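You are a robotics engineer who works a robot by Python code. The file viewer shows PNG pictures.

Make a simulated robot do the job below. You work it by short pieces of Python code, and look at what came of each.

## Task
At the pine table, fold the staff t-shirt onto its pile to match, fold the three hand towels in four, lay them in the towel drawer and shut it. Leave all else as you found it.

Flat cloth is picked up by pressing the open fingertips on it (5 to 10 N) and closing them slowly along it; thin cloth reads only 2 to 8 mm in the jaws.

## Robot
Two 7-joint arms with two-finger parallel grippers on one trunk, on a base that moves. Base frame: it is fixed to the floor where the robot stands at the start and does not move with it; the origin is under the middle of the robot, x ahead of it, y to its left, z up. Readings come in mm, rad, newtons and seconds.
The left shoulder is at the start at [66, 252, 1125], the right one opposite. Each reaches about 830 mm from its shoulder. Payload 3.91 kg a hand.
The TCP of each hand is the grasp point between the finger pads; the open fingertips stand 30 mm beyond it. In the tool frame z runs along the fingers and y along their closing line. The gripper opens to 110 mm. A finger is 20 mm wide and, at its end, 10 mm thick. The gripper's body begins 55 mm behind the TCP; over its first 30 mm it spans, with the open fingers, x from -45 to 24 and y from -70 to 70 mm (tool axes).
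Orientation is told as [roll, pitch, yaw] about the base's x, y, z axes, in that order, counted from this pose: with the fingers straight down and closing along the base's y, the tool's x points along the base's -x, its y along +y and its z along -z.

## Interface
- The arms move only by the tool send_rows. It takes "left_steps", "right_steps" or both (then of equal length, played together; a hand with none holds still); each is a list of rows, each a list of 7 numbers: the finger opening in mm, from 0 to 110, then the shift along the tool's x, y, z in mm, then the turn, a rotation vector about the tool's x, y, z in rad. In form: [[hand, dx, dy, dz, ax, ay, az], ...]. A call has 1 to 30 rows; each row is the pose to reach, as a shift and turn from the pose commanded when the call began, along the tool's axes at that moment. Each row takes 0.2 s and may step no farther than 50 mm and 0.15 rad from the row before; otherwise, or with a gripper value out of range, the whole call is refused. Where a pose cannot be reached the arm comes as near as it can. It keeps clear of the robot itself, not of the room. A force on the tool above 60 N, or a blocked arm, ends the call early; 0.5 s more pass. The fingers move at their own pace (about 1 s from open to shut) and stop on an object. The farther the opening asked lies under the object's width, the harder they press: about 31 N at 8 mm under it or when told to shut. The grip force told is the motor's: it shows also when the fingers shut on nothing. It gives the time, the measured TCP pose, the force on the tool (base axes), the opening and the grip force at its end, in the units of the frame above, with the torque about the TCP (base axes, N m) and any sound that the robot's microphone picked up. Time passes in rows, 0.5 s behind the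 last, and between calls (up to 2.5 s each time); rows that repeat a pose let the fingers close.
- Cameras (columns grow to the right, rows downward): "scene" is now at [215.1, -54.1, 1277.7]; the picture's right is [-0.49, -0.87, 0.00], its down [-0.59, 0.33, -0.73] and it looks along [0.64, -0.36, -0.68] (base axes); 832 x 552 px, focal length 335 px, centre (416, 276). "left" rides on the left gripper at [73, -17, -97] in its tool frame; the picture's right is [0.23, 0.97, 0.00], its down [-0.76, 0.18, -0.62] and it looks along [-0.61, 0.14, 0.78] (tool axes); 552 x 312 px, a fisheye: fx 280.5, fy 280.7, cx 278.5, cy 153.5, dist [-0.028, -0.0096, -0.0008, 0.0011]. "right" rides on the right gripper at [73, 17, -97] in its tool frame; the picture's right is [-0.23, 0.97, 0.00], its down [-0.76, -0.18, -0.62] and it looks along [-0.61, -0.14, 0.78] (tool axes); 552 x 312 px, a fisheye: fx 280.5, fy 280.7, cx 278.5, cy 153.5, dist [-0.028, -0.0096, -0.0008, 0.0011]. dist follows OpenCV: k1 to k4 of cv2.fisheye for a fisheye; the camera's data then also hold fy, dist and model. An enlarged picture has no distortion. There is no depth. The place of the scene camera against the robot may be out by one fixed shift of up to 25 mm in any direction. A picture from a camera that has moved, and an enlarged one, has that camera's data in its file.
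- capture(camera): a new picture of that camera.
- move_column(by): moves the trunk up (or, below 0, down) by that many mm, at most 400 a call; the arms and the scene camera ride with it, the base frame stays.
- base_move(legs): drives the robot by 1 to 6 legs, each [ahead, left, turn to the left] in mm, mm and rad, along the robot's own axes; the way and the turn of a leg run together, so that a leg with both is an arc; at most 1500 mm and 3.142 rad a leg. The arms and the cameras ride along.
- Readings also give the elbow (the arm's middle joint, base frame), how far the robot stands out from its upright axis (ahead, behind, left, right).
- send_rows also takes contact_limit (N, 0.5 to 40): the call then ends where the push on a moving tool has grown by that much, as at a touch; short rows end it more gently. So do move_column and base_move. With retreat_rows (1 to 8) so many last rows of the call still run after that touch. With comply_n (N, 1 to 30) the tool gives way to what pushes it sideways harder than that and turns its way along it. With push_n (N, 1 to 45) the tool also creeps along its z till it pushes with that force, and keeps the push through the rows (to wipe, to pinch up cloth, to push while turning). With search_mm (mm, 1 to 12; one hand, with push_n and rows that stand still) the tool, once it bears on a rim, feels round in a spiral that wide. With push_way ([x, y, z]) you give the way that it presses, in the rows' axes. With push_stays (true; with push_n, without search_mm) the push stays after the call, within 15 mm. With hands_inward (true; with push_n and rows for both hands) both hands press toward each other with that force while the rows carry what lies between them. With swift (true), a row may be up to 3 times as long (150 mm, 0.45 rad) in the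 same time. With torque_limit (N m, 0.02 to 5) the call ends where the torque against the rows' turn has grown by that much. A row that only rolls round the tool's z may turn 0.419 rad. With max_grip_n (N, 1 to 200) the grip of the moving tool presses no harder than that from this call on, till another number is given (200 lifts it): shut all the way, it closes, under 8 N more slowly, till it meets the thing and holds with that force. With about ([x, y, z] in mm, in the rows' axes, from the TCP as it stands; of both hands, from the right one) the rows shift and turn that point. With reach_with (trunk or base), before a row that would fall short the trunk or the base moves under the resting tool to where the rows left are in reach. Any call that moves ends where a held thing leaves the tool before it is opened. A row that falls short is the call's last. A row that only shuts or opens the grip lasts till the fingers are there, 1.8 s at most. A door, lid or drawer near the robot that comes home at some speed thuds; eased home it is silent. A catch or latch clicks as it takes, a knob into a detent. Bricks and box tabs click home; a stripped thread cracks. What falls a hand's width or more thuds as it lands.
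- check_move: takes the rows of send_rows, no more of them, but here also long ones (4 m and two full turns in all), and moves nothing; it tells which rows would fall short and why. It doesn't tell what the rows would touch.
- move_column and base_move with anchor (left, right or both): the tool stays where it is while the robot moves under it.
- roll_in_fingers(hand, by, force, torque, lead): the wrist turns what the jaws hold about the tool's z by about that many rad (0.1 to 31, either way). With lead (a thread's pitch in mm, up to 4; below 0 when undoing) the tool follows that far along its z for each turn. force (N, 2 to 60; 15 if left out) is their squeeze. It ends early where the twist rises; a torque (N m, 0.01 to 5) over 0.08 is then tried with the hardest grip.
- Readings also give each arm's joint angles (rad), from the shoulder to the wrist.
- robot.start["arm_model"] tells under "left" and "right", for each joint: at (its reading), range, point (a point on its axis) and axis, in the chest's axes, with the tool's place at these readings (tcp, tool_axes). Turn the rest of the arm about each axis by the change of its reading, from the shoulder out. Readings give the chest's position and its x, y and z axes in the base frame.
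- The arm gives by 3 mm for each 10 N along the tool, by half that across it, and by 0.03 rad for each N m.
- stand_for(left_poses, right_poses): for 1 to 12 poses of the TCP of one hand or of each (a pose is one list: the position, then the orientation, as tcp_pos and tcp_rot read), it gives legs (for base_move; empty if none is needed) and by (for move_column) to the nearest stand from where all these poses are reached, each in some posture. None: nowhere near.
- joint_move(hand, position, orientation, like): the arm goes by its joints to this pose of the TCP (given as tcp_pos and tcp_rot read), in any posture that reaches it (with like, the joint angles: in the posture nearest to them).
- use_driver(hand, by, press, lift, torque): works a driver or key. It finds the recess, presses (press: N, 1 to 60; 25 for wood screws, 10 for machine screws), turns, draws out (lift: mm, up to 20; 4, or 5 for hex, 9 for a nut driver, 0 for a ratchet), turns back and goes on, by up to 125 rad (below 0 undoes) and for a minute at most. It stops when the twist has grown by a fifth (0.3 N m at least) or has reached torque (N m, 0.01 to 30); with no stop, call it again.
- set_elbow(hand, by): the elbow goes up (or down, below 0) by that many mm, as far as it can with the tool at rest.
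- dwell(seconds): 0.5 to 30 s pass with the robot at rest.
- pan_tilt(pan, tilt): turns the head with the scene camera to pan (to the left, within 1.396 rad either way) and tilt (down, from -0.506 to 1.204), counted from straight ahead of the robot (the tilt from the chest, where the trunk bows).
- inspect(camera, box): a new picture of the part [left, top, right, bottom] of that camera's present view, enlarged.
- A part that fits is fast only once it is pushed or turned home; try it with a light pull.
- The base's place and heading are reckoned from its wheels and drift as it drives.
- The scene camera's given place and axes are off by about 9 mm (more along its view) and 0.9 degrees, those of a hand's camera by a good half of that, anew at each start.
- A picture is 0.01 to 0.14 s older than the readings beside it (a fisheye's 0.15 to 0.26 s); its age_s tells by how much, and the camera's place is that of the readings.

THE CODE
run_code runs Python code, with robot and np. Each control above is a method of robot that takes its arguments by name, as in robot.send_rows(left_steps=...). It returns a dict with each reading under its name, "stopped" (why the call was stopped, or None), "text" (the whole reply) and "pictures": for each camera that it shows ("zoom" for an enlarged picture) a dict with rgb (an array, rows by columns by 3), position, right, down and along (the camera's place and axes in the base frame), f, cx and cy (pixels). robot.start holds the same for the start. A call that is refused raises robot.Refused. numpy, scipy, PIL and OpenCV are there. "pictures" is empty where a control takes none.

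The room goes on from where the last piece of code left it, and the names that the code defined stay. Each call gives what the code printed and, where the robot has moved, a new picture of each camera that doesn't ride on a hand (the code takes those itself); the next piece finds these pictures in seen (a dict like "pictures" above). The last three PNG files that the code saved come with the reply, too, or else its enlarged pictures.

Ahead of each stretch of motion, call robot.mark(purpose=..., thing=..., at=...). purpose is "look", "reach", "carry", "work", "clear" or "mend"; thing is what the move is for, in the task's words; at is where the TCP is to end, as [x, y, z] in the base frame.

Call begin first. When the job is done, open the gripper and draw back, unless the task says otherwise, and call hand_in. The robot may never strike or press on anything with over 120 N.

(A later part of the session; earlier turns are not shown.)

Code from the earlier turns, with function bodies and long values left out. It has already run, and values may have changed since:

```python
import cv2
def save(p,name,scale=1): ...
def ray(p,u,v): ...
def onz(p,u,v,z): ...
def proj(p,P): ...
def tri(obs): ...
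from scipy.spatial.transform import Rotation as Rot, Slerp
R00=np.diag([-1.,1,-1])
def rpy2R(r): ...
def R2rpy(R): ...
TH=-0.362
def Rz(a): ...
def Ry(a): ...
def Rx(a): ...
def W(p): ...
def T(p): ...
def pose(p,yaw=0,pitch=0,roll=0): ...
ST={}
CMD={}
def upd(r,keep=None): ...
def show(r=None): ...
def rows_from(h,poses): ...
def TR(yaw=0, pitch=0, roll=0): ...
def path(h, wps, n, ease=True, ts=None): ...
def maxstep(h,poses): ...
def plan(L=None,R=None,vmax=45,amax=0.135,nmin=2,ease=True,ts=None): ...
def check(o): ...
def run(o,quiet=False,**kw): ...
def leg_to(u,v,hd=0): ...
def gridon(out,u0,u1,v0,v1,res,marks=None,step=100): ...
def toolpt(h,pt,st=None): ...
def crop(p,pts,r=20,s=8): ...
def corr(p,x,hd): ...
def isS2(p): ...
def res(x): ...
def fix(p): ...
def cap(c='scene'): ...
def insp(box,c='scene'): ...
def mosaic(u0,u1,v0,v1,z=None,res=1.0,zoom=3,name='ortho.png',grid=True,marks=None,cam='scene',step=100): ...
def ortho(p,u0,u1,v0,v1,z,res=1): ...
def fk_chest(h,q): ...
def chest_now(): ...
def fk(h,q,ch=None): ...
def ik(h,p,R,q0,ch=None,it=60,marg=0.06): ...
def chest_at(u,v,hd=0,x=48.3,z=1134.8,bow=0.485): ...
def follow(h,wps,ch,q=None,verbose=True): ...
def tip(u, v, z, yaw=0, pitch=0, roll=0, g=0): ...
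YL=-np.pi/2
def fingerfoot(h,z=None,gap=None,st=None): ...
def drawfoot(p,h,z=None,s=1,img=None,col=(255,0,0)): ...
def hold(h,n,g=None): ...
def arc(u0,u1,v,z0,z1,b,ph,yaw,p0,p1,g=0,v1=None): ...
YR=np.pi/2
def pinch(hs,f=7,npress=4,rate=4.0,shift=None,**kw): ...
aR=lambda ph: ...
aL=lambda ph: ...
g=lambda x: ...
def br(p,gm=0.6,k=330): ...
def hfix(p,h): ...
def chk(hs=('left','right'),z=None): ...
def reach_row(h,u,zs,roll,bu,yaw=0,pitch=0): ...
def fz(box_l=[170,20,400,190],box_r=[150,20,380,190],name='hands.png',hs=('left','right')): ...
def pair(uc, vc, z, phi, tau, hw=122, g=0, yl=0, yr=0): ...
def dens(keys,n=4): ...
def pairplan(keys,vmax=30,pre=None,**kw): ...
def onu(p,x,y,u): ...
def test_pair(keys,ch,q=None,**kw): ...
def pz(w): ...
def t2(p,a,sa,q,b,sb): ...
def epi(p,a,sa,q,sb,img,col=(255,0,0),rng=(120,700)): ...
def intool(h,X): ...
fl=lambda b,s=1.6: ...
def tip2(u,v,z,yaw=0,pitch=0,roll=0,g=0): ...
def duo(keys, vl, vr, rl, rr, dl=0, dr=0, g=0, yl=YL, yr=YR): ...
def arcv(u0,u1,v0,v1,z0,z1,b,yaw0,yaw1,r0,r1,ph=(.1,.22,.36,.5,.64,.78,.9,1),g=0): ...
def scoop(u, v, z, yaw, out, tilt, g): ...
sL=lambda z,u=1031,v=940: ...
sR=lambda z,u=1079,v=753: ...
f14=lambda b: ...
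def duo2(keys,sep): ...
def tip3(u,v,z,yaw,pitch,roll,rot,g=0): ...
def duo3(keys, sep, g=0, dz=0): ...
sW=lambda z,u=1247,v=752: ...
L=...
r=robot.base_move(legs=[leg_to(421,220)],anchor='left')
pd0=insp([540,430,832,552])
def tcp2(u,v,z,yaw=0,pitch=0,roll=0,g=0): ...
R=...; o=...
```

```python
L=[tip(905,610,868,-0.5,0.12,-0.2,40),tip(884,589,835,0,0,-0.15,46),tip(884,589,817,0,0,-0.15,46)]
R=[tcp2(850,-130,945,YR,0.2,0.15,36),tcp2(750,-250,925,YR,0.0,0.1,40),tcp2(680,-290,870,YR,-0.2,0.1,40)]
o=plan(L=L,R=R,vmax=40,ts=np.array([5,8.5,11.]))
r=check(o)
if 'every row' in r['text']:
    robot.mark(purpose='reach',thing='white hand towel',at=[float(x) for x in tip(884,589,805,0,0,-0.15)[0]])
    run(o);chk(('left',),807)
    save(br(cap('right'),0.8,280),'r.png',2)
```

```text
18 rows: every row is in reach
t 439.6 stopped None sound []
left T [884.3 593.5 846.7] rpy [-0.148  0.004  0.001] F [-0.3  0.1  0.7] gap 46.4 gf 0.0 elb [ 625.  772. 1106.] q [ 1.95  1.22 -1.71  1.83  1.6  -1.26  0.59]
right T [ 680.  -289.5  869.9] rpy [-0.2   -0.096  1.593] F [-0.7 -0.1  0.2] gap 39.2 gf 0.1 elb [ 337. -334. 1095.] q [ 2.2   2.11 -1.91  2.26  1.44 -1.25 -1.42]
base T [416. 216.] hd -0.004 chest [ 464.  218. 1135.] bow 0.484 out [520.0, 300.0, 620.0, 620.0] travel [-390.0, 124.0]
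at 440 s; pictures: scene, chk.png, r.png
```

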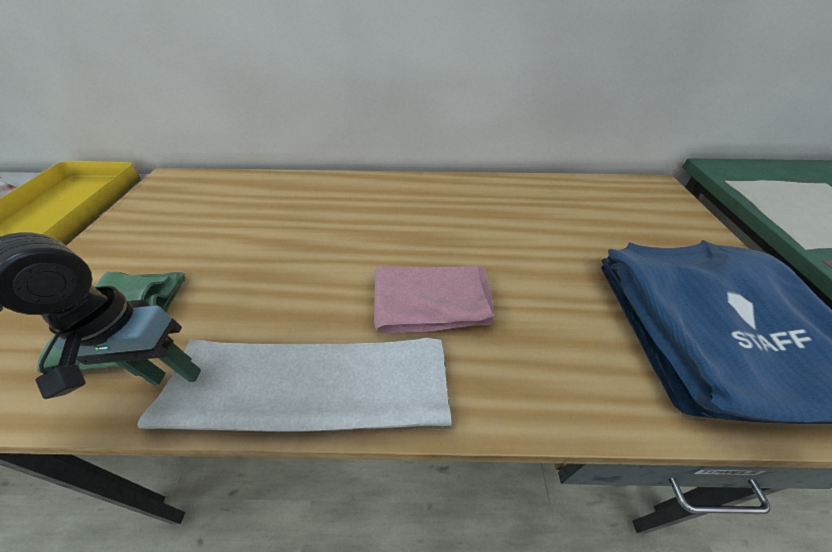

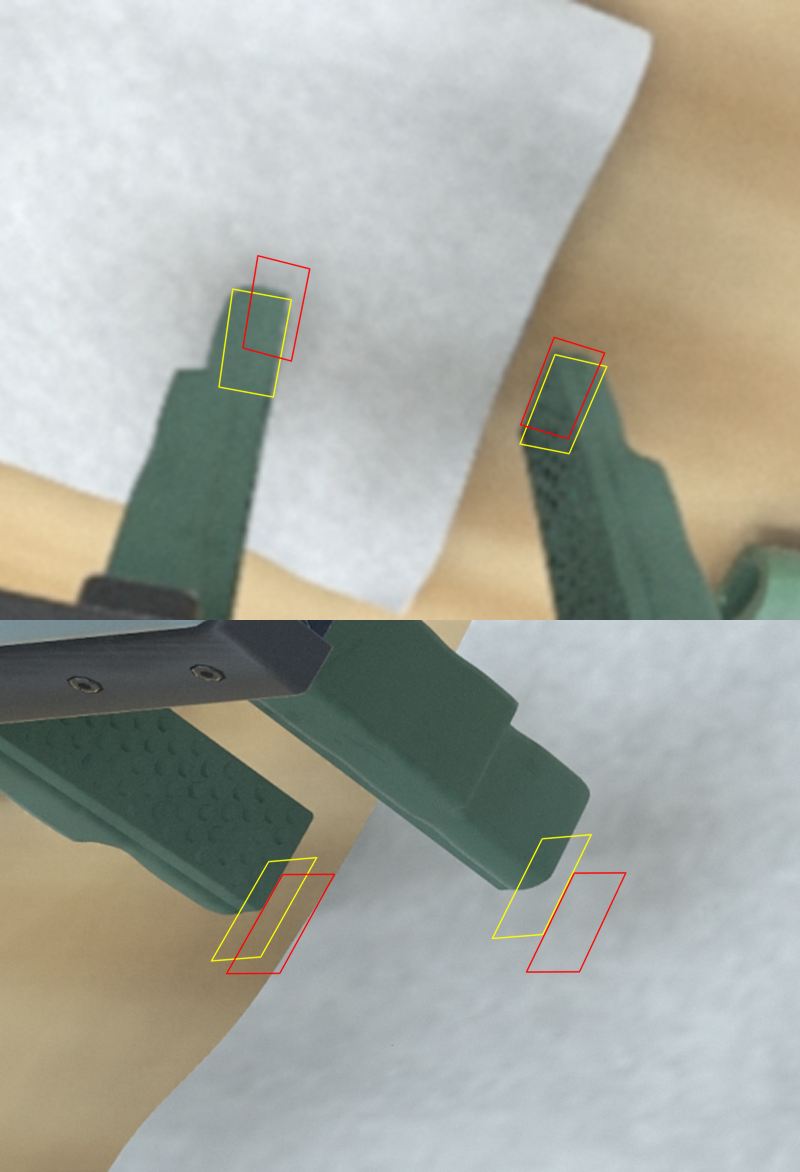

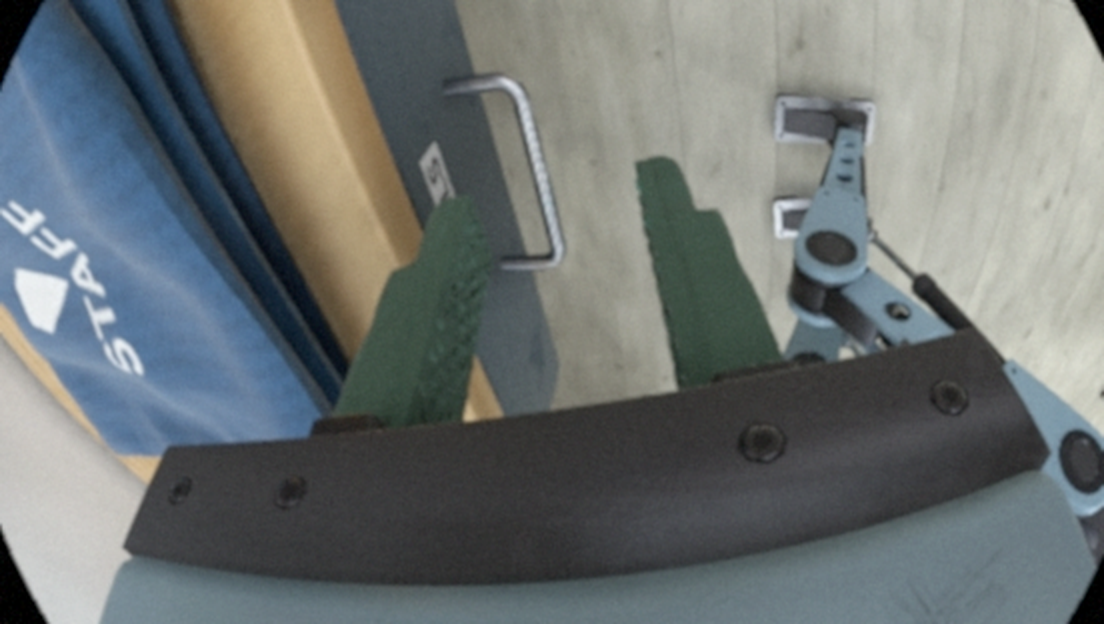

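```python
pr0=hfix(cap('right'),'right')
o=plan(L=[tip(884,589,805,0,0,-0.15,46)],vmax=7)
run(o,quiet=True)
r=pinch(['left'],f=6,npress=3,shift={'left':[0,-16,0]},max_grip_n=30)
c=proj(cap(),toolpt('left',[0,0,30]))[0]
save(np.hstack([br(insp([170,20,400,190],'left'),0.9,270),br(insp([c[0]-70,c[1]-50,c[0]+80,c[1]+55]),0.9,270)[:552]]),'z.png')
print(T(toolpt('left',[0,0,30])).round(1))
```

```text
t 443.3 stopped None sound []
left T [884.3 577.4 831.8] rpy [-0.15  -0.005 -0.001] F [0.3 1.2 6. ] gap 8.0 gf 31.2 elb [ 633.  768. 1100.] q [ 1.91  1.19 -1.71  1.84  1.56 -1.22  0.64]
right T [ 679.9 -289.9  869.7] rpy [-0.199 -0.096  1.593] F [-0.9 -0.1  0.2] gap 39.2 gf 0.1 elb [ 338. -334. 1095.] q [ 2.2   2.1  -1.91  2.26  1.44 -1.25 -1.42]
base T [416. 216.] hd -0.004 chest [ 464.  218. 1135.] bow 0.484 out [520.0, 300.0, 620.0, 620.0] travel [-390.0, 124.0]
[884.5 572.9 802.1]
at 443 s; pictures: scene, z.png
```

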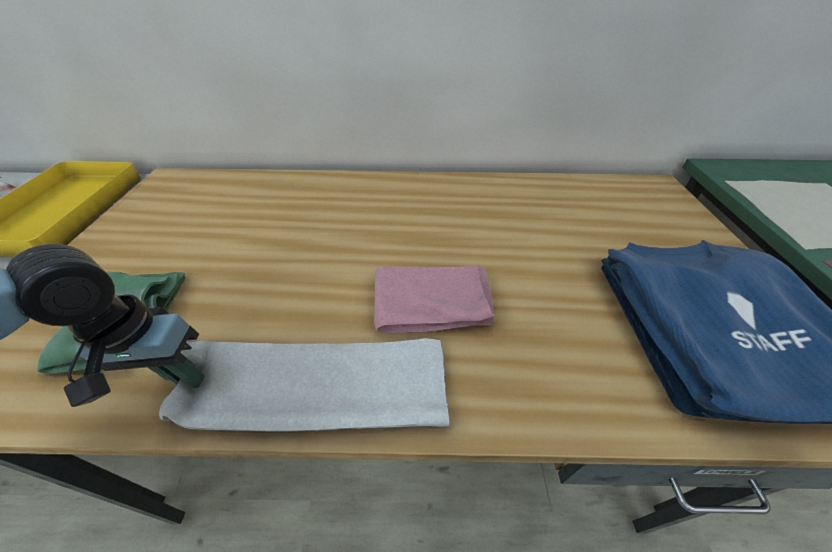

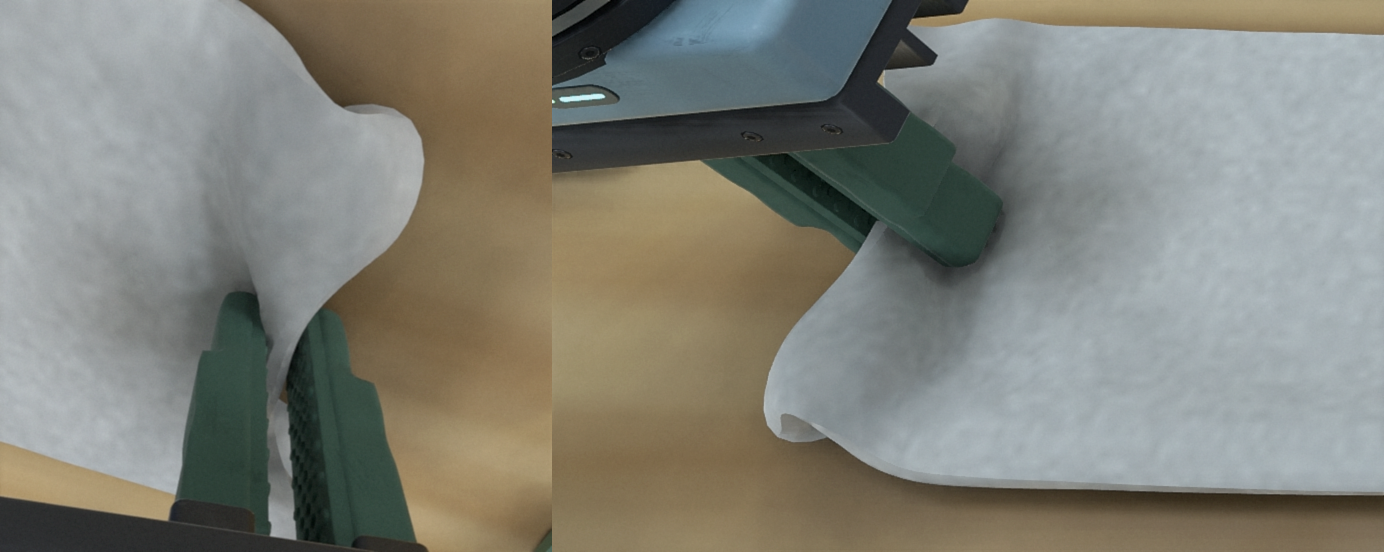

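```python
A=arcv(884,886,573,229,803,826,135,0,0,-0.15,0.6)
for a in A: print(T(a[0]+a[1][:,2]*30).round())
o=plan(L=A[:4],vmax=26)
r=check(plan(L=A,vmax=26))
if 'every row' in r['text']:
    robot.mark(purpose='work',thing='white hand towel',at=[float(x) for x in A[-1][0]])
    run(o)
    c=proj(cap(),toolpt('left',[0,0,30]))[0]
    save(np.hstack([br(insp([130,0,440,230],'left'),0.9,270),br(insp([c[0]-110,c[1]-50,c[0]+190,c[1]+149]),0.9,270)[:552]]),'z.png')
```

```text
[884. 565. 833.]
[884. 534. 881.]
[885. 474. 928.]
[885. 401. 950.]
[885. 328. 938.]
[886. 268. 899.]
[886. 237. 855.]
[886. 229. 826.]
25 rows: every row is in reach
t 446.4 stopped None sound []
left T [885.2 393.4 976.2] rpy [0.223 0.002 0.002] F [-0.2  0.2 -0.3] gap 8.0 gf 31.2 elb [ 769.  637. 1168.] q [ 2.21  0.62 -1.65  1.9   1.63 -1.75  1.28]
right T [ 680.2 -289.9  869.7] rpy [-0.199 -0.096  1.593] F [-1.  -0.2  0.1] gap 39.2 gf 0.2 elb [ 338. -334. 1094.] q [ 2.2   2.1  -1.91  2.26  1.44 -1.25 -1.42]
base T [416. 216.] hd -0.004 chest [ 464.  218. 1135.] bow 0.484 out [510.0, 300.0, 480.0, 620.0] travel [-390.0, 124.0]
at 447 s; pictures: scene, z.png
```

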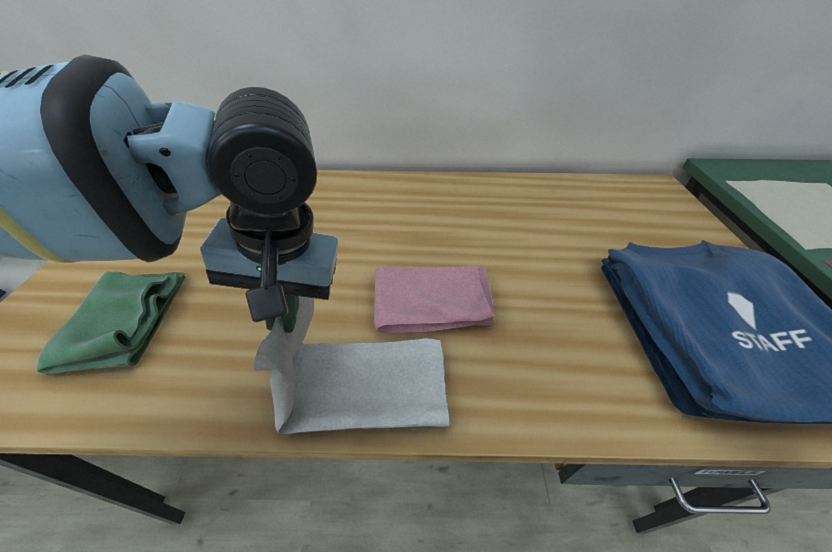

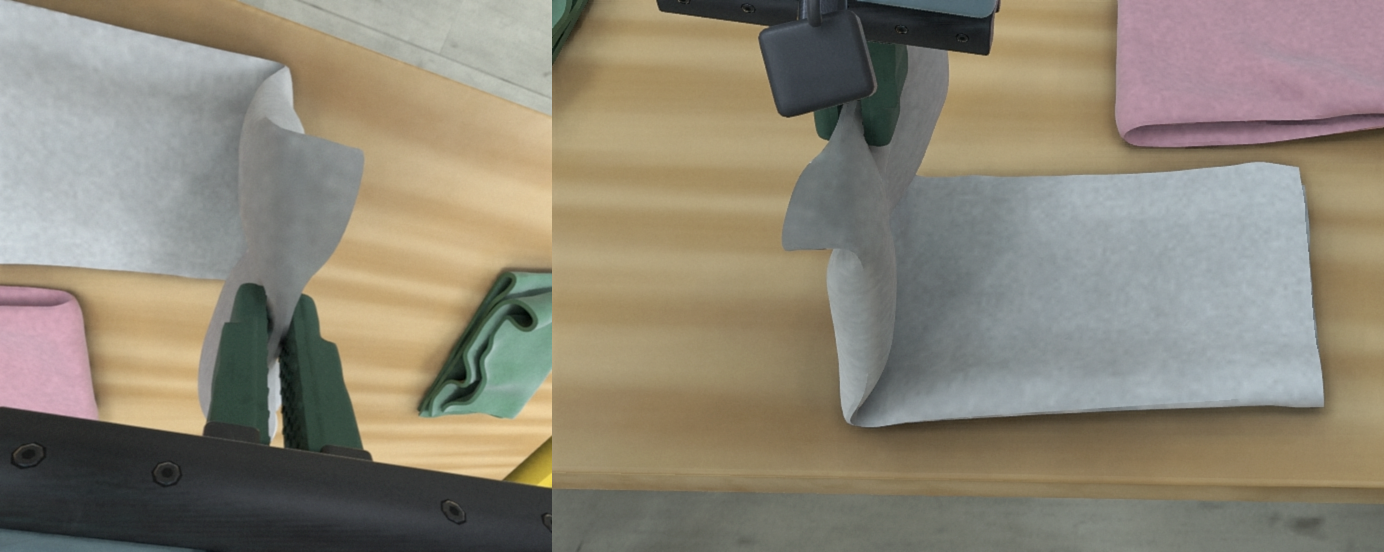

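```python
p=insp([240,280,380,440]);q=insp([190,10,370,170],'left')
save(np.hstack([cv2.resize(br(p,0.9,250),(700,800)),cv2.resize(br(q,0.9,250),(900,800))]),'z.png')
print(p['rgb'].shape,q['rgb'].shape)
```

```text
(552, 832, 3) (552, 552, 3)
at 447 s; pictures: z.png
```

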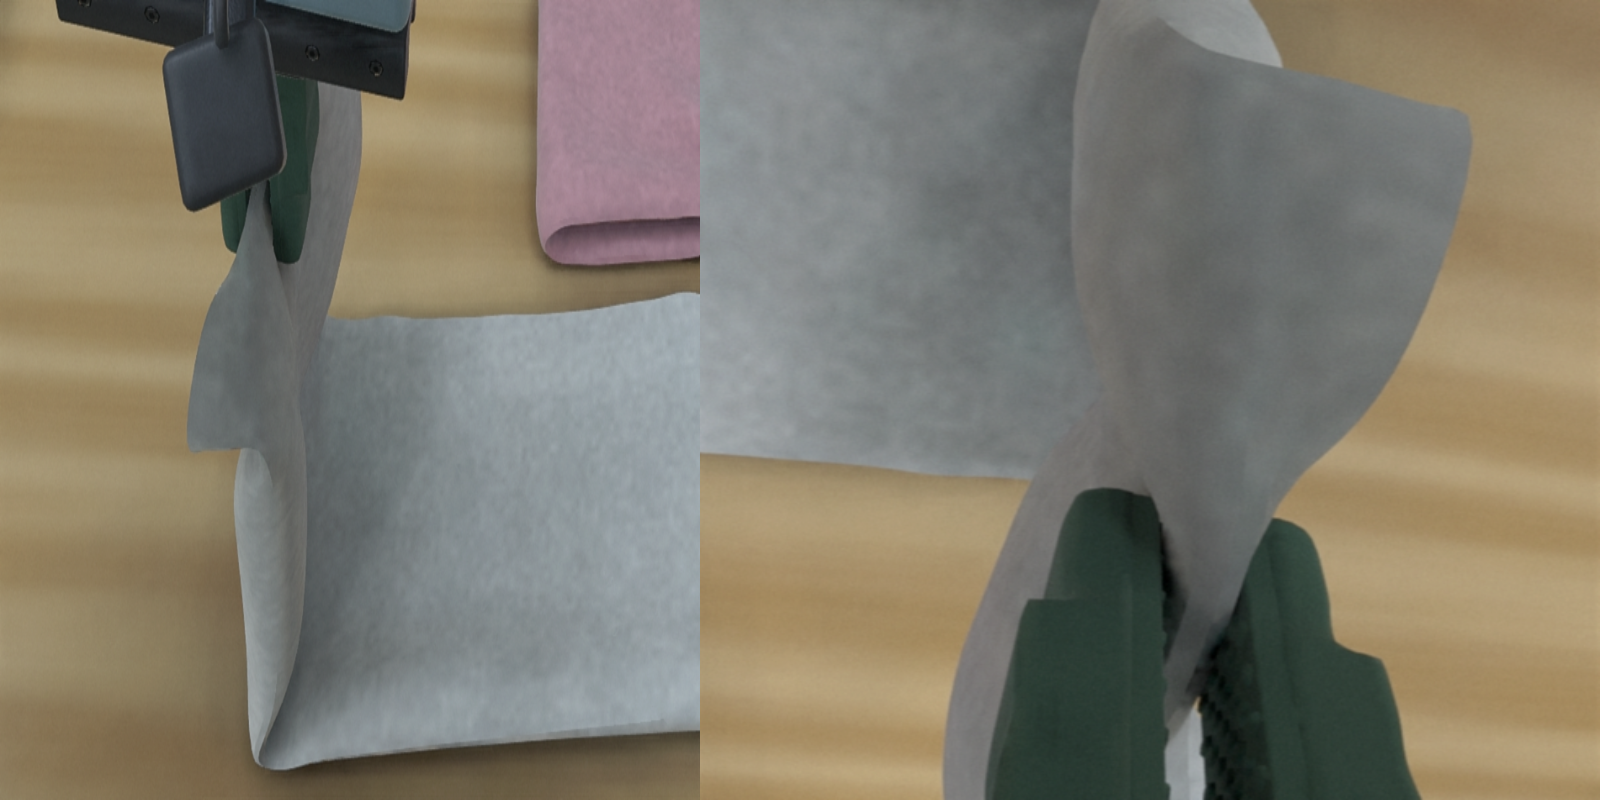

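```python
A=arcv(884,886,573,230,803,827,135,0,0,-0.15,0.68)
o=plan(L=A[4:],vmax=24)
r=check(o)
if 'every row' in r['text']:
    run(o)
    mosaic(740,1200,50,600,z=815,res=0.6)
    c=proj(cap(),toolpt('left',[0,0,30]))[0]
    save(np.hstack([br(insp([130,0,440,230],'left'),0.9,270),br(insp([c[0]-150,c[1]-80,c[0]+90,c[1]+79]),0.9,270)[:552]]),'z.png')
```

```text
14 rows: every row is in reach
t 450.4 stopped None sound []
left T [885.6 210.8 848.5] rpy [0.679 0.004 0.001] F [-0.3 -0.2  0.5] gap 8.0 gf 29.8 elb [ 800.  365. 1111.] q [ 2.05 -0.24 -2.    1.16  1.61 -1.84  1.37]
right T [ 680.  -289.8  869.8] rpy [-0.199 -0.096  1.593] F [-1.1 -0.1  0.4] gap 39.2 gf 0.1 elb [ 337. -334. 1092.] q [ 2.22  2.11 -1.92  2.26  1.44 -1.26 -1.42]
base T [416. 216.] hd -0.004 chest [ 464.  218. 1136.] bow 0.483 out [510.0, 300.0, 320.0, 620.0] travel [-390.0, 124.0]
at 450 s; pictures: scene, ortho.png, z.png
```

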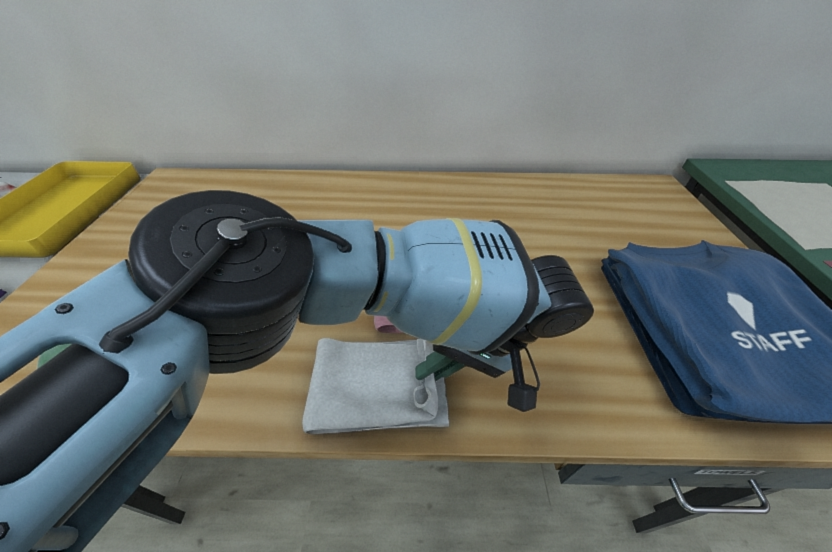

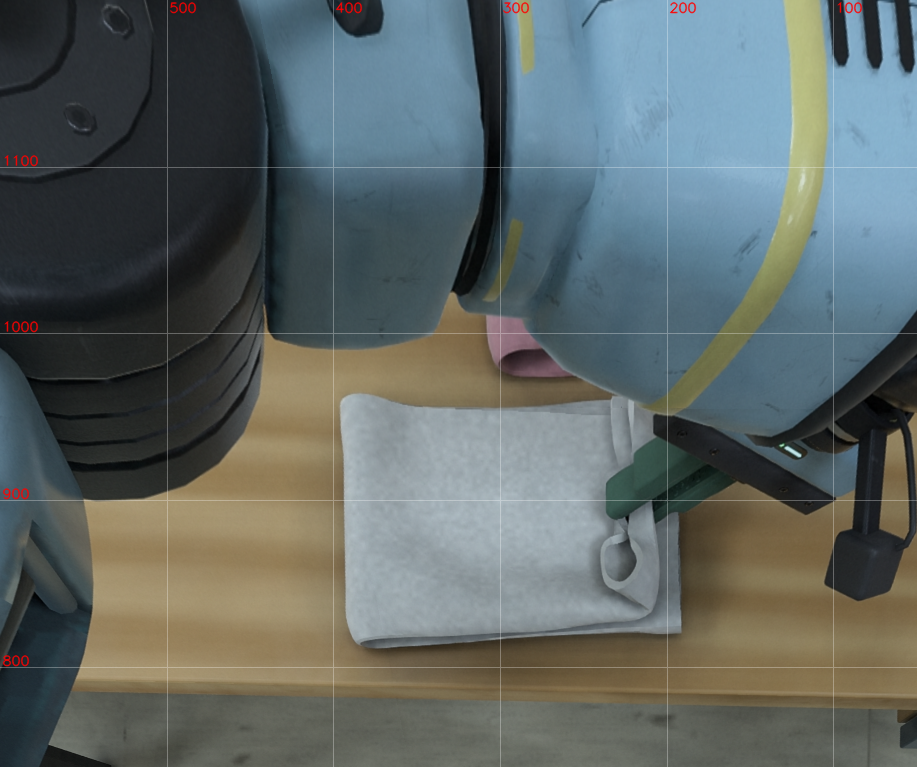

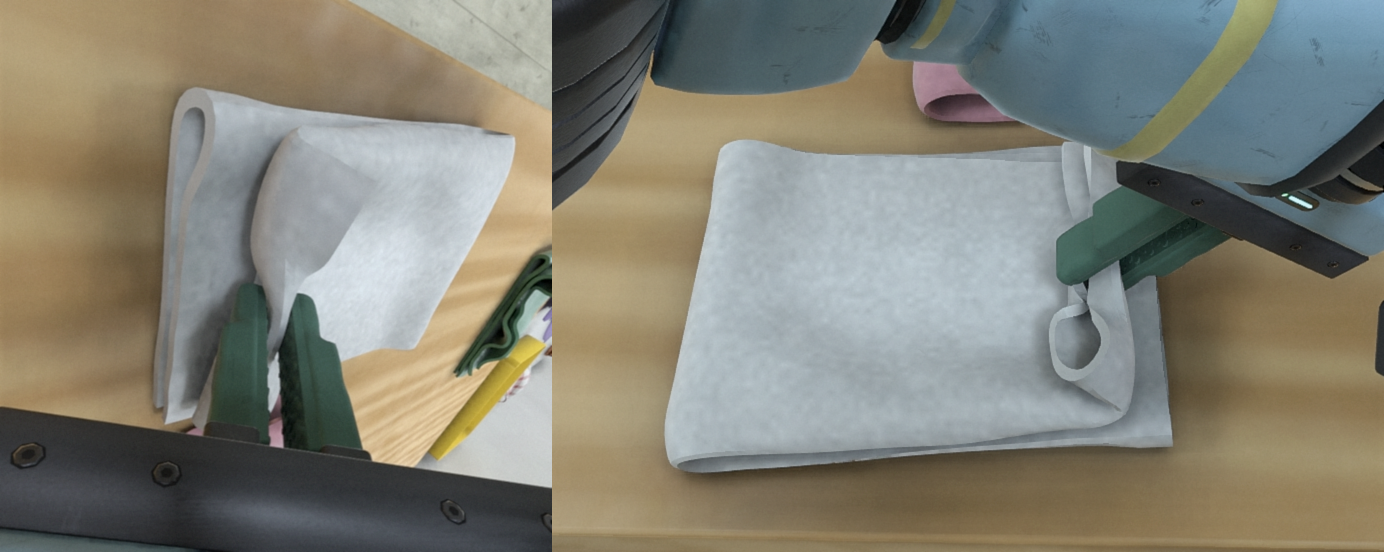

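```python
L=[tip(886,229,828,0,0,0.68,22),tip(886,222,829,0,0,0.66,26),tip(886,196,834,0,0,0.54,26),tip(886,180,850,0,0,0.42,26),tip(886,195,900,0,0,0.25,30)]
o=plan(L=L,vmax=22,ts=np.array([3,4.5,7.5,9.5,12.]),ease=False,nmin=12)
r=check(o)
if 'every row' in r['text']:
    robot.mark(purpose='clear',thing='white hand towel',at=[float(x) for x in L[-1][0]])
    run(o)
    save(np.hstack([br(insp([130,0,440,230],'left'),0.9,270),br(insp([270,300,500,452]),0.9,270)[:552]]),'z.png')
```

```text
16 rows: every row is in reach
t 454.6 stopped None sound []
left T [885.9 186.4 927.7] rpy [0.255 0.    0.001] F [-0.5 -0.3  0.3] gap 29.2 gf 0.2 elb [ 813.  434. 1162.] q [ 2.17 -0.02 -1.77  1.43  1.68 -1.64  1.43]
right T [ 680.2 -290.2  869.6] rpy [-0.199 -0.096  1.593] F [-1.  -0.1  0.2] gap 39.2 gf 0.1 elb [ 337. -334. 1093.] q [ 2.22  2.11 -1.92  2.26  1.44 -1.25 -1.42]
base T [416. 216.] hd -0.005 chest [ 464.  218. 1137.] bow 0.481 out [510.0, 290.0, 310.0, 620.0] travel [-390.0, 124.0]
at 455 s; pictures: scene, z.png
```

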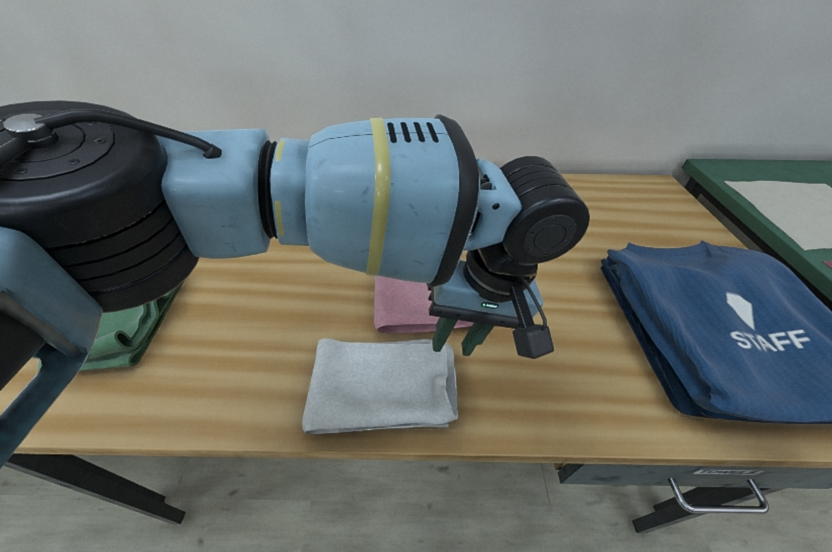

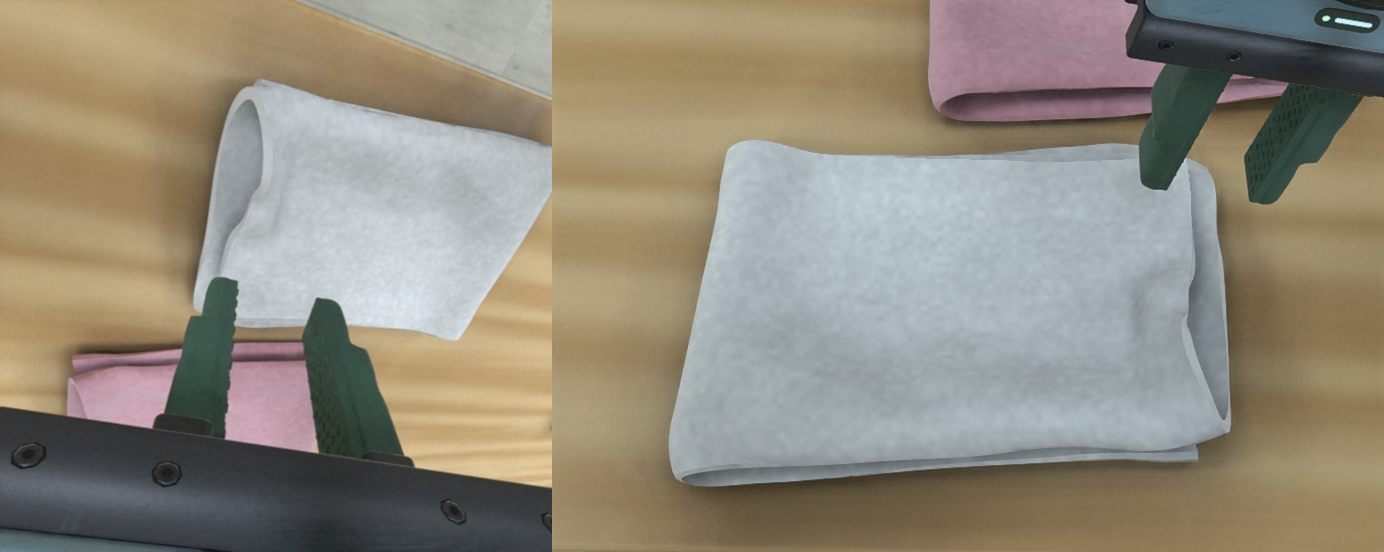

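```python
pa=insp([640,450,810,545]);pb=hfix(insp([200,20,330,150],'right'),'right')
save(np.hstack([br(pa,0.8,280),br(pb,0.8,280)]),'z.png')
print(pa['rgb'].shape,pb['rgb'].shape)
```

```text
(552, 832, 3) (552, 552, 3)
at 455 s; pictures: z.png
```

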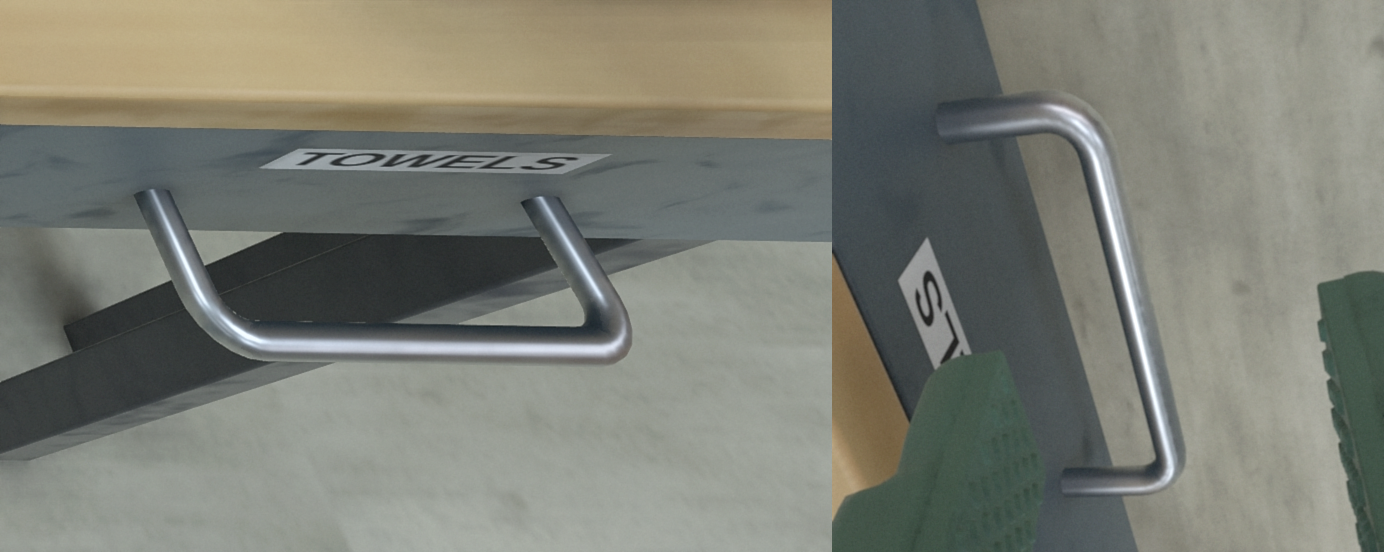

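```python
for n,a,b in[('Lpost',(153,194),(234,482)),('Rpost',(541,201),(109,123)),('Lcorner',(224,341),(343,480)),('Rcorner',(622,345),(260,110)),('label TR',(611,154),(66,282)),('label BR',(565,174),(97,238))]:
    print(n,t2(pa,a,1,pb,b,1))
print('front bottom-left',onu(pd0,78/1.3,465/1.3,782).round(), onu(pd0,1075/1.3,482/1.3,775).round())
print('table edge',T(onz(pa,400,100,803)).round())
```

```text
Lpost (array([ 780., -154.,  705.]), np.float64(2.2))
Rpost (array([ 778., -276.,  702.]), np.float64(2.5))
Lcorner (array([ 742., -153.,  706.]), np.float64(2.1))
Rcorner (array([ 739., -273.,  702.]), np.float64(4.1))
label TR (array([ 778., -260.,  753.]), np.float64(2.4))
label BR (array([ 777., -260.,  733.]), np.float64(2.9))
front bottom-left [782.   9. 683.] [ 775. -418.  675.]
table edge [ 781. -166.  803.]
at 455 s; pictures: none, as the robot has not moved
```

```python
save(br(cap('right'),0.8,280),'r.png',2)
```

```text
at 455 s; pictures: r.png
```

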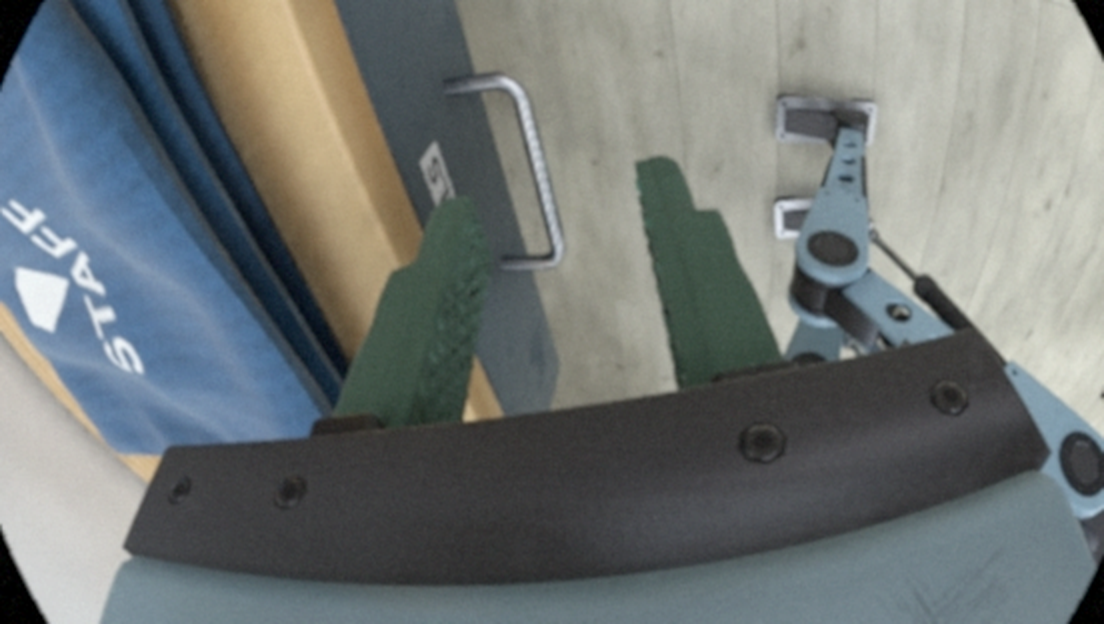

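```python
def lin(a,b,n):
    Rs=Slerp([0,1],Rot.from_matrix([a[1],b[1]]))
    return [(a[0]+(b[0]-a[0])*s,Rs(s).as_matrix(),b[2]) for s in np.arange(1,n+1)/n]
def chain(keys,n=5):
    out=[]
    for a,b in zip(keys[:-1],keys[1:]): out+=lin(a,b,n)
    return out
def trial(h,keys,ch,q=None,n=5):
    q=np.array(q if q is not None else ST[h+'_joint angles']);res=[]
    for a,b in zip(keys[:-1],keys[1:]):
        em=0
        for w in lin(a,b,n):
            q,e=ik(h,w[0],w[1],q,ch);em=max(em,e)
        res.append((round(em),q.round(1).tolist()))
    return res
for bu,bv in[(416,330),(470,330),(500,340)]:
    ch=chest_at(bu,bv)
    d=W([bu,bv,0])-W([416,216,0])
    k0=(CMD['right'][0]+d,CMD['right'][1],40)
    keys=[k0,tcp2(690,-214,760,YR,-0.65),tcp2(730,-214,713,YR,-0.65),tcp2(560,-214,713,YR,-0.65),tcp2(400,-214,713,YR,-0.65)]
    print(bu,bv)
    for x in trial('right',keys,ch): print('  ',x)
```

```text
416 330
   (0, [2.4, 2.3, -2.4, 2.1, 1.1, -0.5, -1.6])
   (0, [2.1, 1.8, -2.5, 1.9, 0.1, -0.2, -0.3])
   (1, [2.1, 2.5, -2.5, 2.0, -1.5, 0.2, 0.9])
   (42, [1.8, 2.5, -2.5, 1.9, -0.1, 0.4, -0.6])
470 330
   (0, [2.3, 2.5, -2.4, 2.1, 1.2, -0.5, -1.8])
   (3, [2.6, 2.5, -2.5, 2.0, 1.1, -0.7, -1.9])
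   (6, [2.0, 2.5, -2.5, 2.0, 2.2, -0.2, -2.9])
   (108, [1.8, 2.5, -2.5, 2.0, 2.2, -0.1, -2.9])
500 340
   (0, [2.2, 2.5, -2.3, 2.1, 1.4, -0.5, -2.0])
   (0, [2.4, 2.4, -2.5, 2.0, 1.2, -0.5, -1.9])
   (22, [2.0, 2.5, -2.5, 2.0, 2.2, -0.2, -2.9])
   (123, [1.8, 2.5, -2.5, 1.9, 2.2, -0.1, -2.9])
at 455 s; pictures: none, as the robot has not moved
```

```python
def anchored(h,b0,b1,n=8):
    q=np.array(ST[h+'_joint angles']);em=0
    for s in np.arange(1,n+1)/n:
        b=np.array(b0)+(np.array(b1)-np.array(b0))*s
        q,e=ik(h,CMD[h][0],CMD[h][1],q,chest_at(*b));em=max(em,e)
    return q,em
for b in[(430,290,-0.7),(440,260,-0.8),(440,260,-1.0)]:
    ch=chest_at(*b);print(b)
    ql,el=anchored('left',(416,216,0),b);qr,er=anchored('right',(416,216,0),b);print(' anchor',round(el),ql.round(1),round(er),qr.round(1))
    keys=[CMD['right']+(40,),tcp2(690,-214,760,YR,-0.65),tcp2(730,-214,713,YR,-0.65),tcp2(560,-214,713,YR,-0.65),tcp2(380,-214,713,YR,-0.65)]
    for x in trial('right',keys,ch,qr): print('  ',x)
```

```text
(430, 290, -0.7)
 anchor 0 [ 2.2  0.8 -1.8  2.   1.7 -1.6  2. ] 0 [ 2.2  0.9 -2.   1.6  1.8 -1.1 -1.6]
   (0, [1.8, 0.9, -2.0, 1.9, 0.8, -0.5, -0.9])
   (0, [1.7, 0.8, -2.0, 1.7, 0.8, -0.4, -0.9])
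   (0, [1.6, 1.2, -2.0, 2.0, 0.5, -0.3, -0.9])
   (0, [1.5, 1.7, -2.1, 2.1, 0.4, -0.0, -1.0])
(440, 260, -0.8)
 anchor 0 [ 2.3  1.  -1.9  2.2  1.7 -1.6  2. ] 0 [ 2.2  0.7 -1.9  1.6  1.7 -1.1 -1.6]
   (0, [1.8, 0.8, -2.0, 1.9, 0.8, -0.5, -0.9])
   (0, [1.7, 0.7, -2.0, 1.7, 0.7, -0.5, -0.8])
   (0, [1.6, 1.1, -2.0, 2.0, 0.5, -0.4, -0.8])
   (0, [1.6, 1.6, -2.1, 2.1, 0.5, -0.1, -1.2])
(440, 260, -1.0)
 anchor 0 [ 2.3  1.3 -1.9  2.4  1.7 -1.7  2.1] 0 [ 2.1  0.4 -1.9  1.3  1.8 -1.1 -1.7]
   (0, [1.9, 0.5, -2.0, 1.7, 1.0, -0.5, -1.1])
   (0, [1.8, 0.4, -2.0, 1.4, 1.0, -0.4, -1.1])
   (0, [1.7, 0.8, -2.0, 1.9, 0.7, -0.4, -1.0])
   (0, [2.0, 1.3, -2.4, 2.0, 0.8, -0.1, -1.4])
at 455 s; pictures: none, as the robot has not moved
```

```python
robot.mark(purpose='reach',thing='towel drawer',at=[float(x) for x in W([730,-214,713])])
r=robot.base_move(legs=[leg_to(430,290,-0.7)],anchor='both');upd(r);show(r)
p=cap();c=proj(p,W([745,-214,704]))[0];print(c)
pa=insp([c[0]-75,c[1]-50,c[0]+75,c[1]+50]);pb=hfix(insp([200,20,330,150],'right'),'right')
def dots(p,pts,img=None):
    a=(br(p,0.8,280) if img is None else img).copy()
    for x in pts:
        u,v=proj(p,W(x))[0];cv2.circle(a,(int(round(u)),int(round(v))),4,(255,0,0),1,cv2.LINE_AA)
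    return a
H=[(780,-154,705),(778,-276,702),(742,-153,706),(739,-273,702)]
save(np.hstack([dots(pa,H),dots(pb,H)]),'z.png')
```

```text
t 461.0 stopped None sound []
left T [884.9 182.  926.9] rpy [ 0.251  0.004 -0.006] F [-0.3  0.2  0.4] gap 29.2 gf 0.0 elb [ 974.  424. 1169.] q [ 2.24  0.74 -1.85  2.03  1.73 -1.61  1.95]
right T [ 677.3 -294.1  869.9] rpy [-0.198 -0.099  1.587] F [-0.8  0.5  0.2] gap 39.2 gf 0.0 elb [ 345. -279. 1139.] q [ 2.15  0.87 -1.93  1.58  1.75 -1.09 -1.64]
base T [429. 293.] hd -0.699 chest [ 466.  258. 1136.] bow 0.483 out [620.0, 290.0, 520.0, 560.0] travel [-391.0, 124.0]
[518.06808669 363.37665515]
at 461 s; pictures: scene, z.png
```

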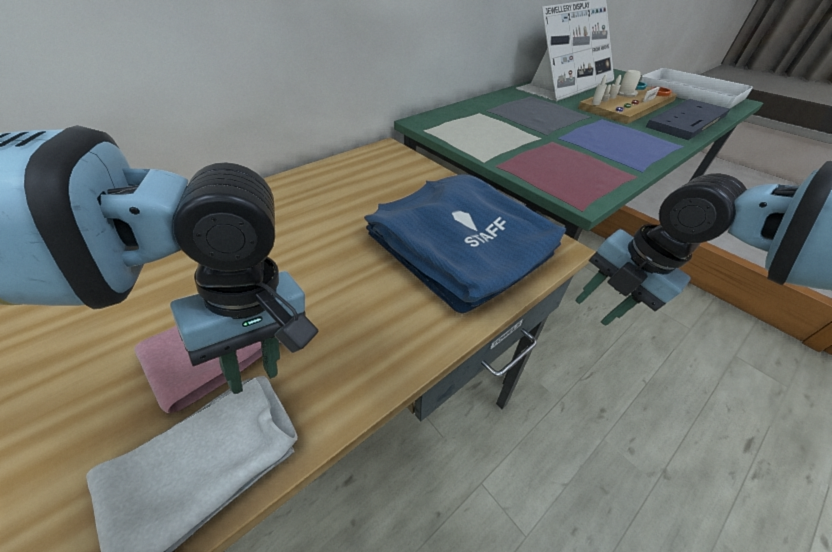

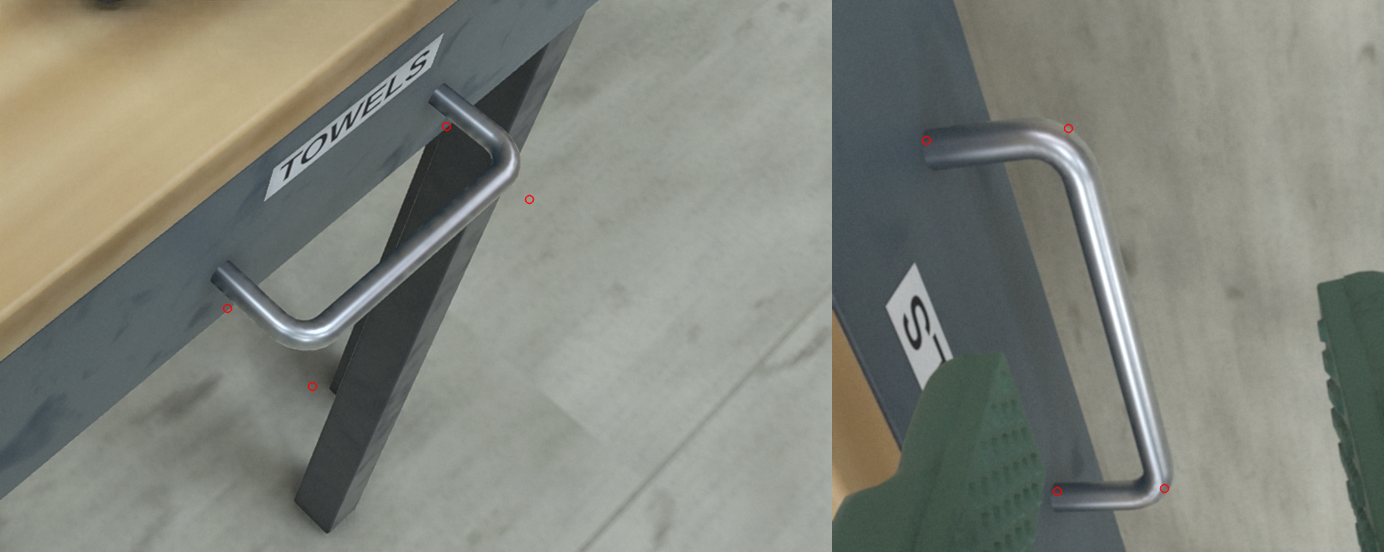

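```python
HP={}
for n,a,b in[('Lpost',(220,272),(222,497)),('Rpost',(438,94),(96,149)),('Lcorner',(303,350),(332,494)),('Rcorner',(522,162),(246,135))]:
    HP[n]=t2(pa,a,1,pb,b,1)[0];print(n,t2(pa,a,1,pb,b,1))
bar=(HP['Lcorner']+HP['Rcorner'])/2;print(bar)
PIT=-0.7;fd=np.array([np.sin(0.7),0,-np.cos(0.7)])
pre=bar-fd*62
R=[tcp2(*(bar-fd*105+[0,-15,10]),YR,-0.55,0.03,34),tcp2(*pre,YR,PIT,0,32)]
o=plan(R=R,vmax=30)
r=check(o)
if 'every row' in r['text']:
    run(o)
    p=cap();c=proj(p,W(bar))[0]
    pa2=insp([c[0]-75,c[1]-60,c[0]+75,c[1]+40]);pb2=hfix(insp([170,0,370,200],'right'),'right')
    H=list(HP.values())+[bar]
    save(np.hstack([dots(pa2,H),dots(pb2,H)]),'z.png')
```

```text
Lpost (array([ 784., -157.,  712.]), np.float64(5.0))
Rpost (array([ 781., -277.,  710.]), np.float64(5.8))
Lcorner (array([ 745., -156.,  713.]), np.float64(5.3))
Rcorner (array([ 741., -275.,  712.]), np.float64(7.0))
[ 743.  -215.5  712.5]
6 rows: every row is in reach
t 462.6 stopped None sound []
left T [884.8 181.8 927. ] rpy [ 0.251  0.004 -0.006] F [-0.3 -0.1  0.3] gap 29.2 gf 0.1 elb [ 974.  424. 1169.] q [ 2.24  0.74 -1.85  2.03  1.73 -1.61  1.95]
right T [ 703.2 -215.4  760.1] rpy [-0.705 -0.004  1.573] F [-1.1  0.4  0.9] gap 32.4 gf 0.1 elb [ 314. -271. 1051.] q [ 1.74  0.93 -1.86  1.83  0.78 -0.47 -0.93]
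base T [429. 293.] hd -0.699 chest [ 465.  258. 1136.] bow 0.483 out [570.0, 290.0, 520.0, 580.0] travel [-391.0, 124.0]
at 463 s; pictures: scene, z.png
```

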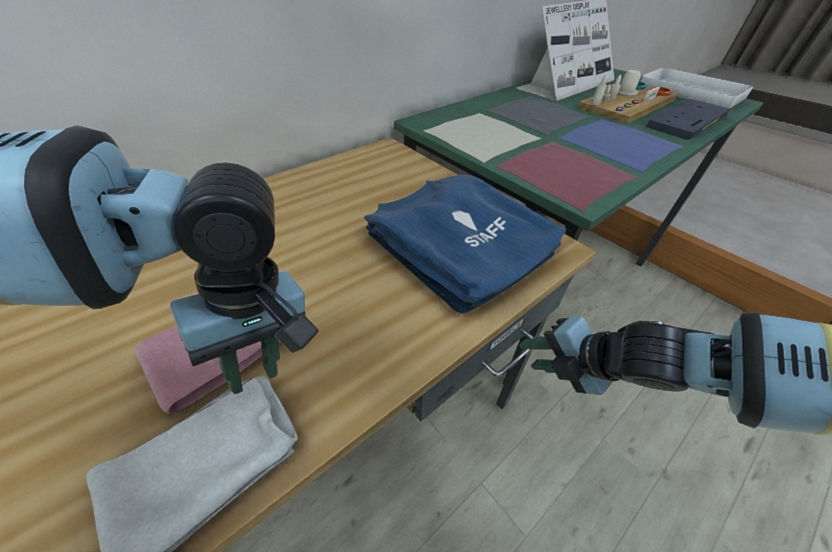

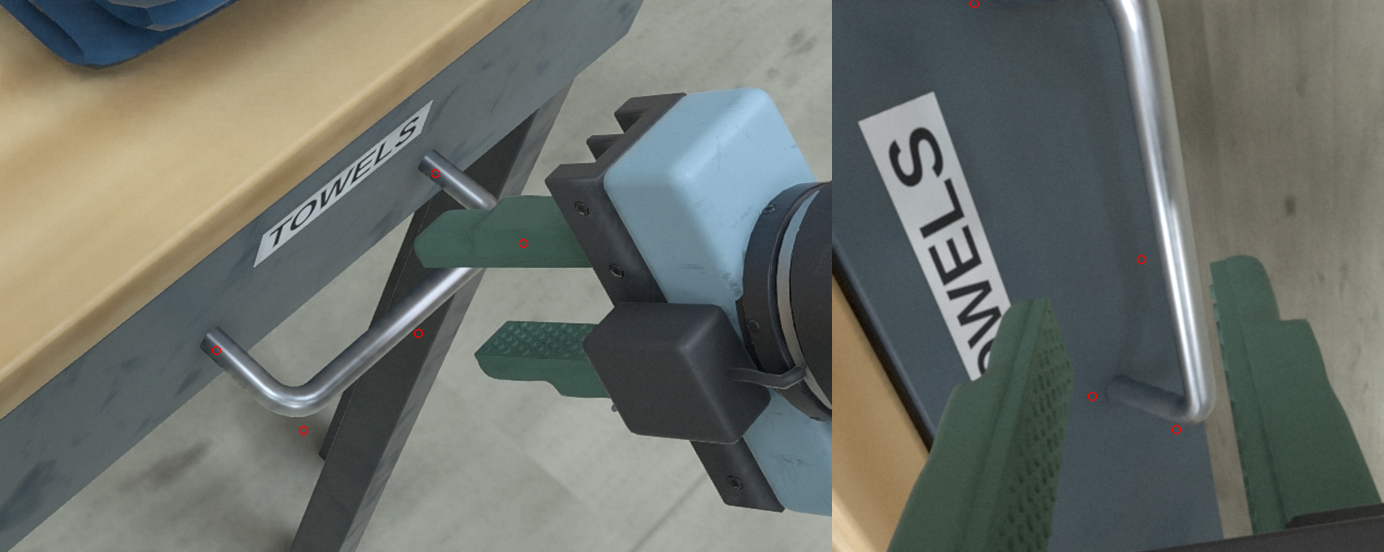

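```python
print(t2(pb,(222,497),1,pb2,(278,388),1),t2(pb,(332,494),1,pb2,(369,413),1))
print('label',t2(pb,(85,263),1,pb2,(102,92),1),t2(pb,(54,305),1,pb2,(27,121),1))
def plane(p,a,b):
    n=np.cross(ray(p,*a),ray(p,*b));n/=np.linalg.norm(n);return n,n@np.array(p['position'])
P1=plane(pb,(258,220),(321,450));P2=plane(pb2,(303,20),(364,370));P3=plane(pa2,(345,377),(440,291))
nv=Rz(TH)@np.array([0,1,0]);P0=(nv,nv@W([0,-215,0]))
for A_,B_ in[(P1,P2),(P1,P3),(P2,P3)]:
    x=np.linalg.solve([A_[0],B_[0],P0[0]],[A_[1],B_[1],P0[1]]);print(T(x).round(1),np.degrees(np.arccos(abs(A_[0]@B_[0]))).round(),intool('right',x).round(1) if True else '')
```

```text
(array([ 781., -155.,  706.]), np.float64(1.9)) (array([ 744., -151.,  702.]), np.float64(3.0))
label (array([ 774., -262.,  736.]), np.float64(2.6)) (array([ 775., -263.,  755.]), np.float64(2.5))
[ 742.9 -215.   698.7] 22.0 [-0.1  9.6 72.5]
[ 766.3 -215.   634.7] 7.0 [  0.2  33.2 136.4]
[ 754.5 -215.   685.7] 29.0 [-0.   9.2 89.9]
at 463 s; pictures: none, as the robot has not moved
```

```python
bar=np.array([741,-215,703.])
G0=tcp2(*(bar-fd*14),YR,PIT,0,29)
o=plan(R=[tcp2(*(bar-fd*45),YR,PIT,0,30),G0],vmax=12)
r=run(o,contact_limit=6)
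p=cap();c=proj(p,W(bar))[0]
pa3=insp([c[0]-60,c[1]-50,c[0]+60,c[1]+30]);pb3=hfix(insp([170,0,370,200],'right'),'right')
save(np.hstack([dots(pa3,[bar]),dots(pb3,[bar])]),'z.png')
```

```text
t 465.3 stopped None sound []
left T [884.8 181.8 926.9] rpy [ 0.251  0.004 -0.006] F [-0.2  0.   0.3] gap 29.2 gf 0.1 elb [ 974.  424. 1169.] q [ 2.24  0.74 -1.85  2.03  1.73 -1.61  1.95]
right T [ 731.8 -215.3  713.1] rpy [-0.705 -0.004  1.573] F [-1.3  0.5  0.7] gap 29.2 gf 0.1 elb [ 351. -262. 1021.] q [ 1.65  0.8  -1.85  1.64  0.74 -0.4  -0.92]
base T [429. 293.] hd -0.699 chest [ 466.  258. 1136.] bow 0.483 out [590.0, 290.0, 520.0, 540.0] travel [-391.0, 124.0]
at 465 s; pictures: scene, z.png
```

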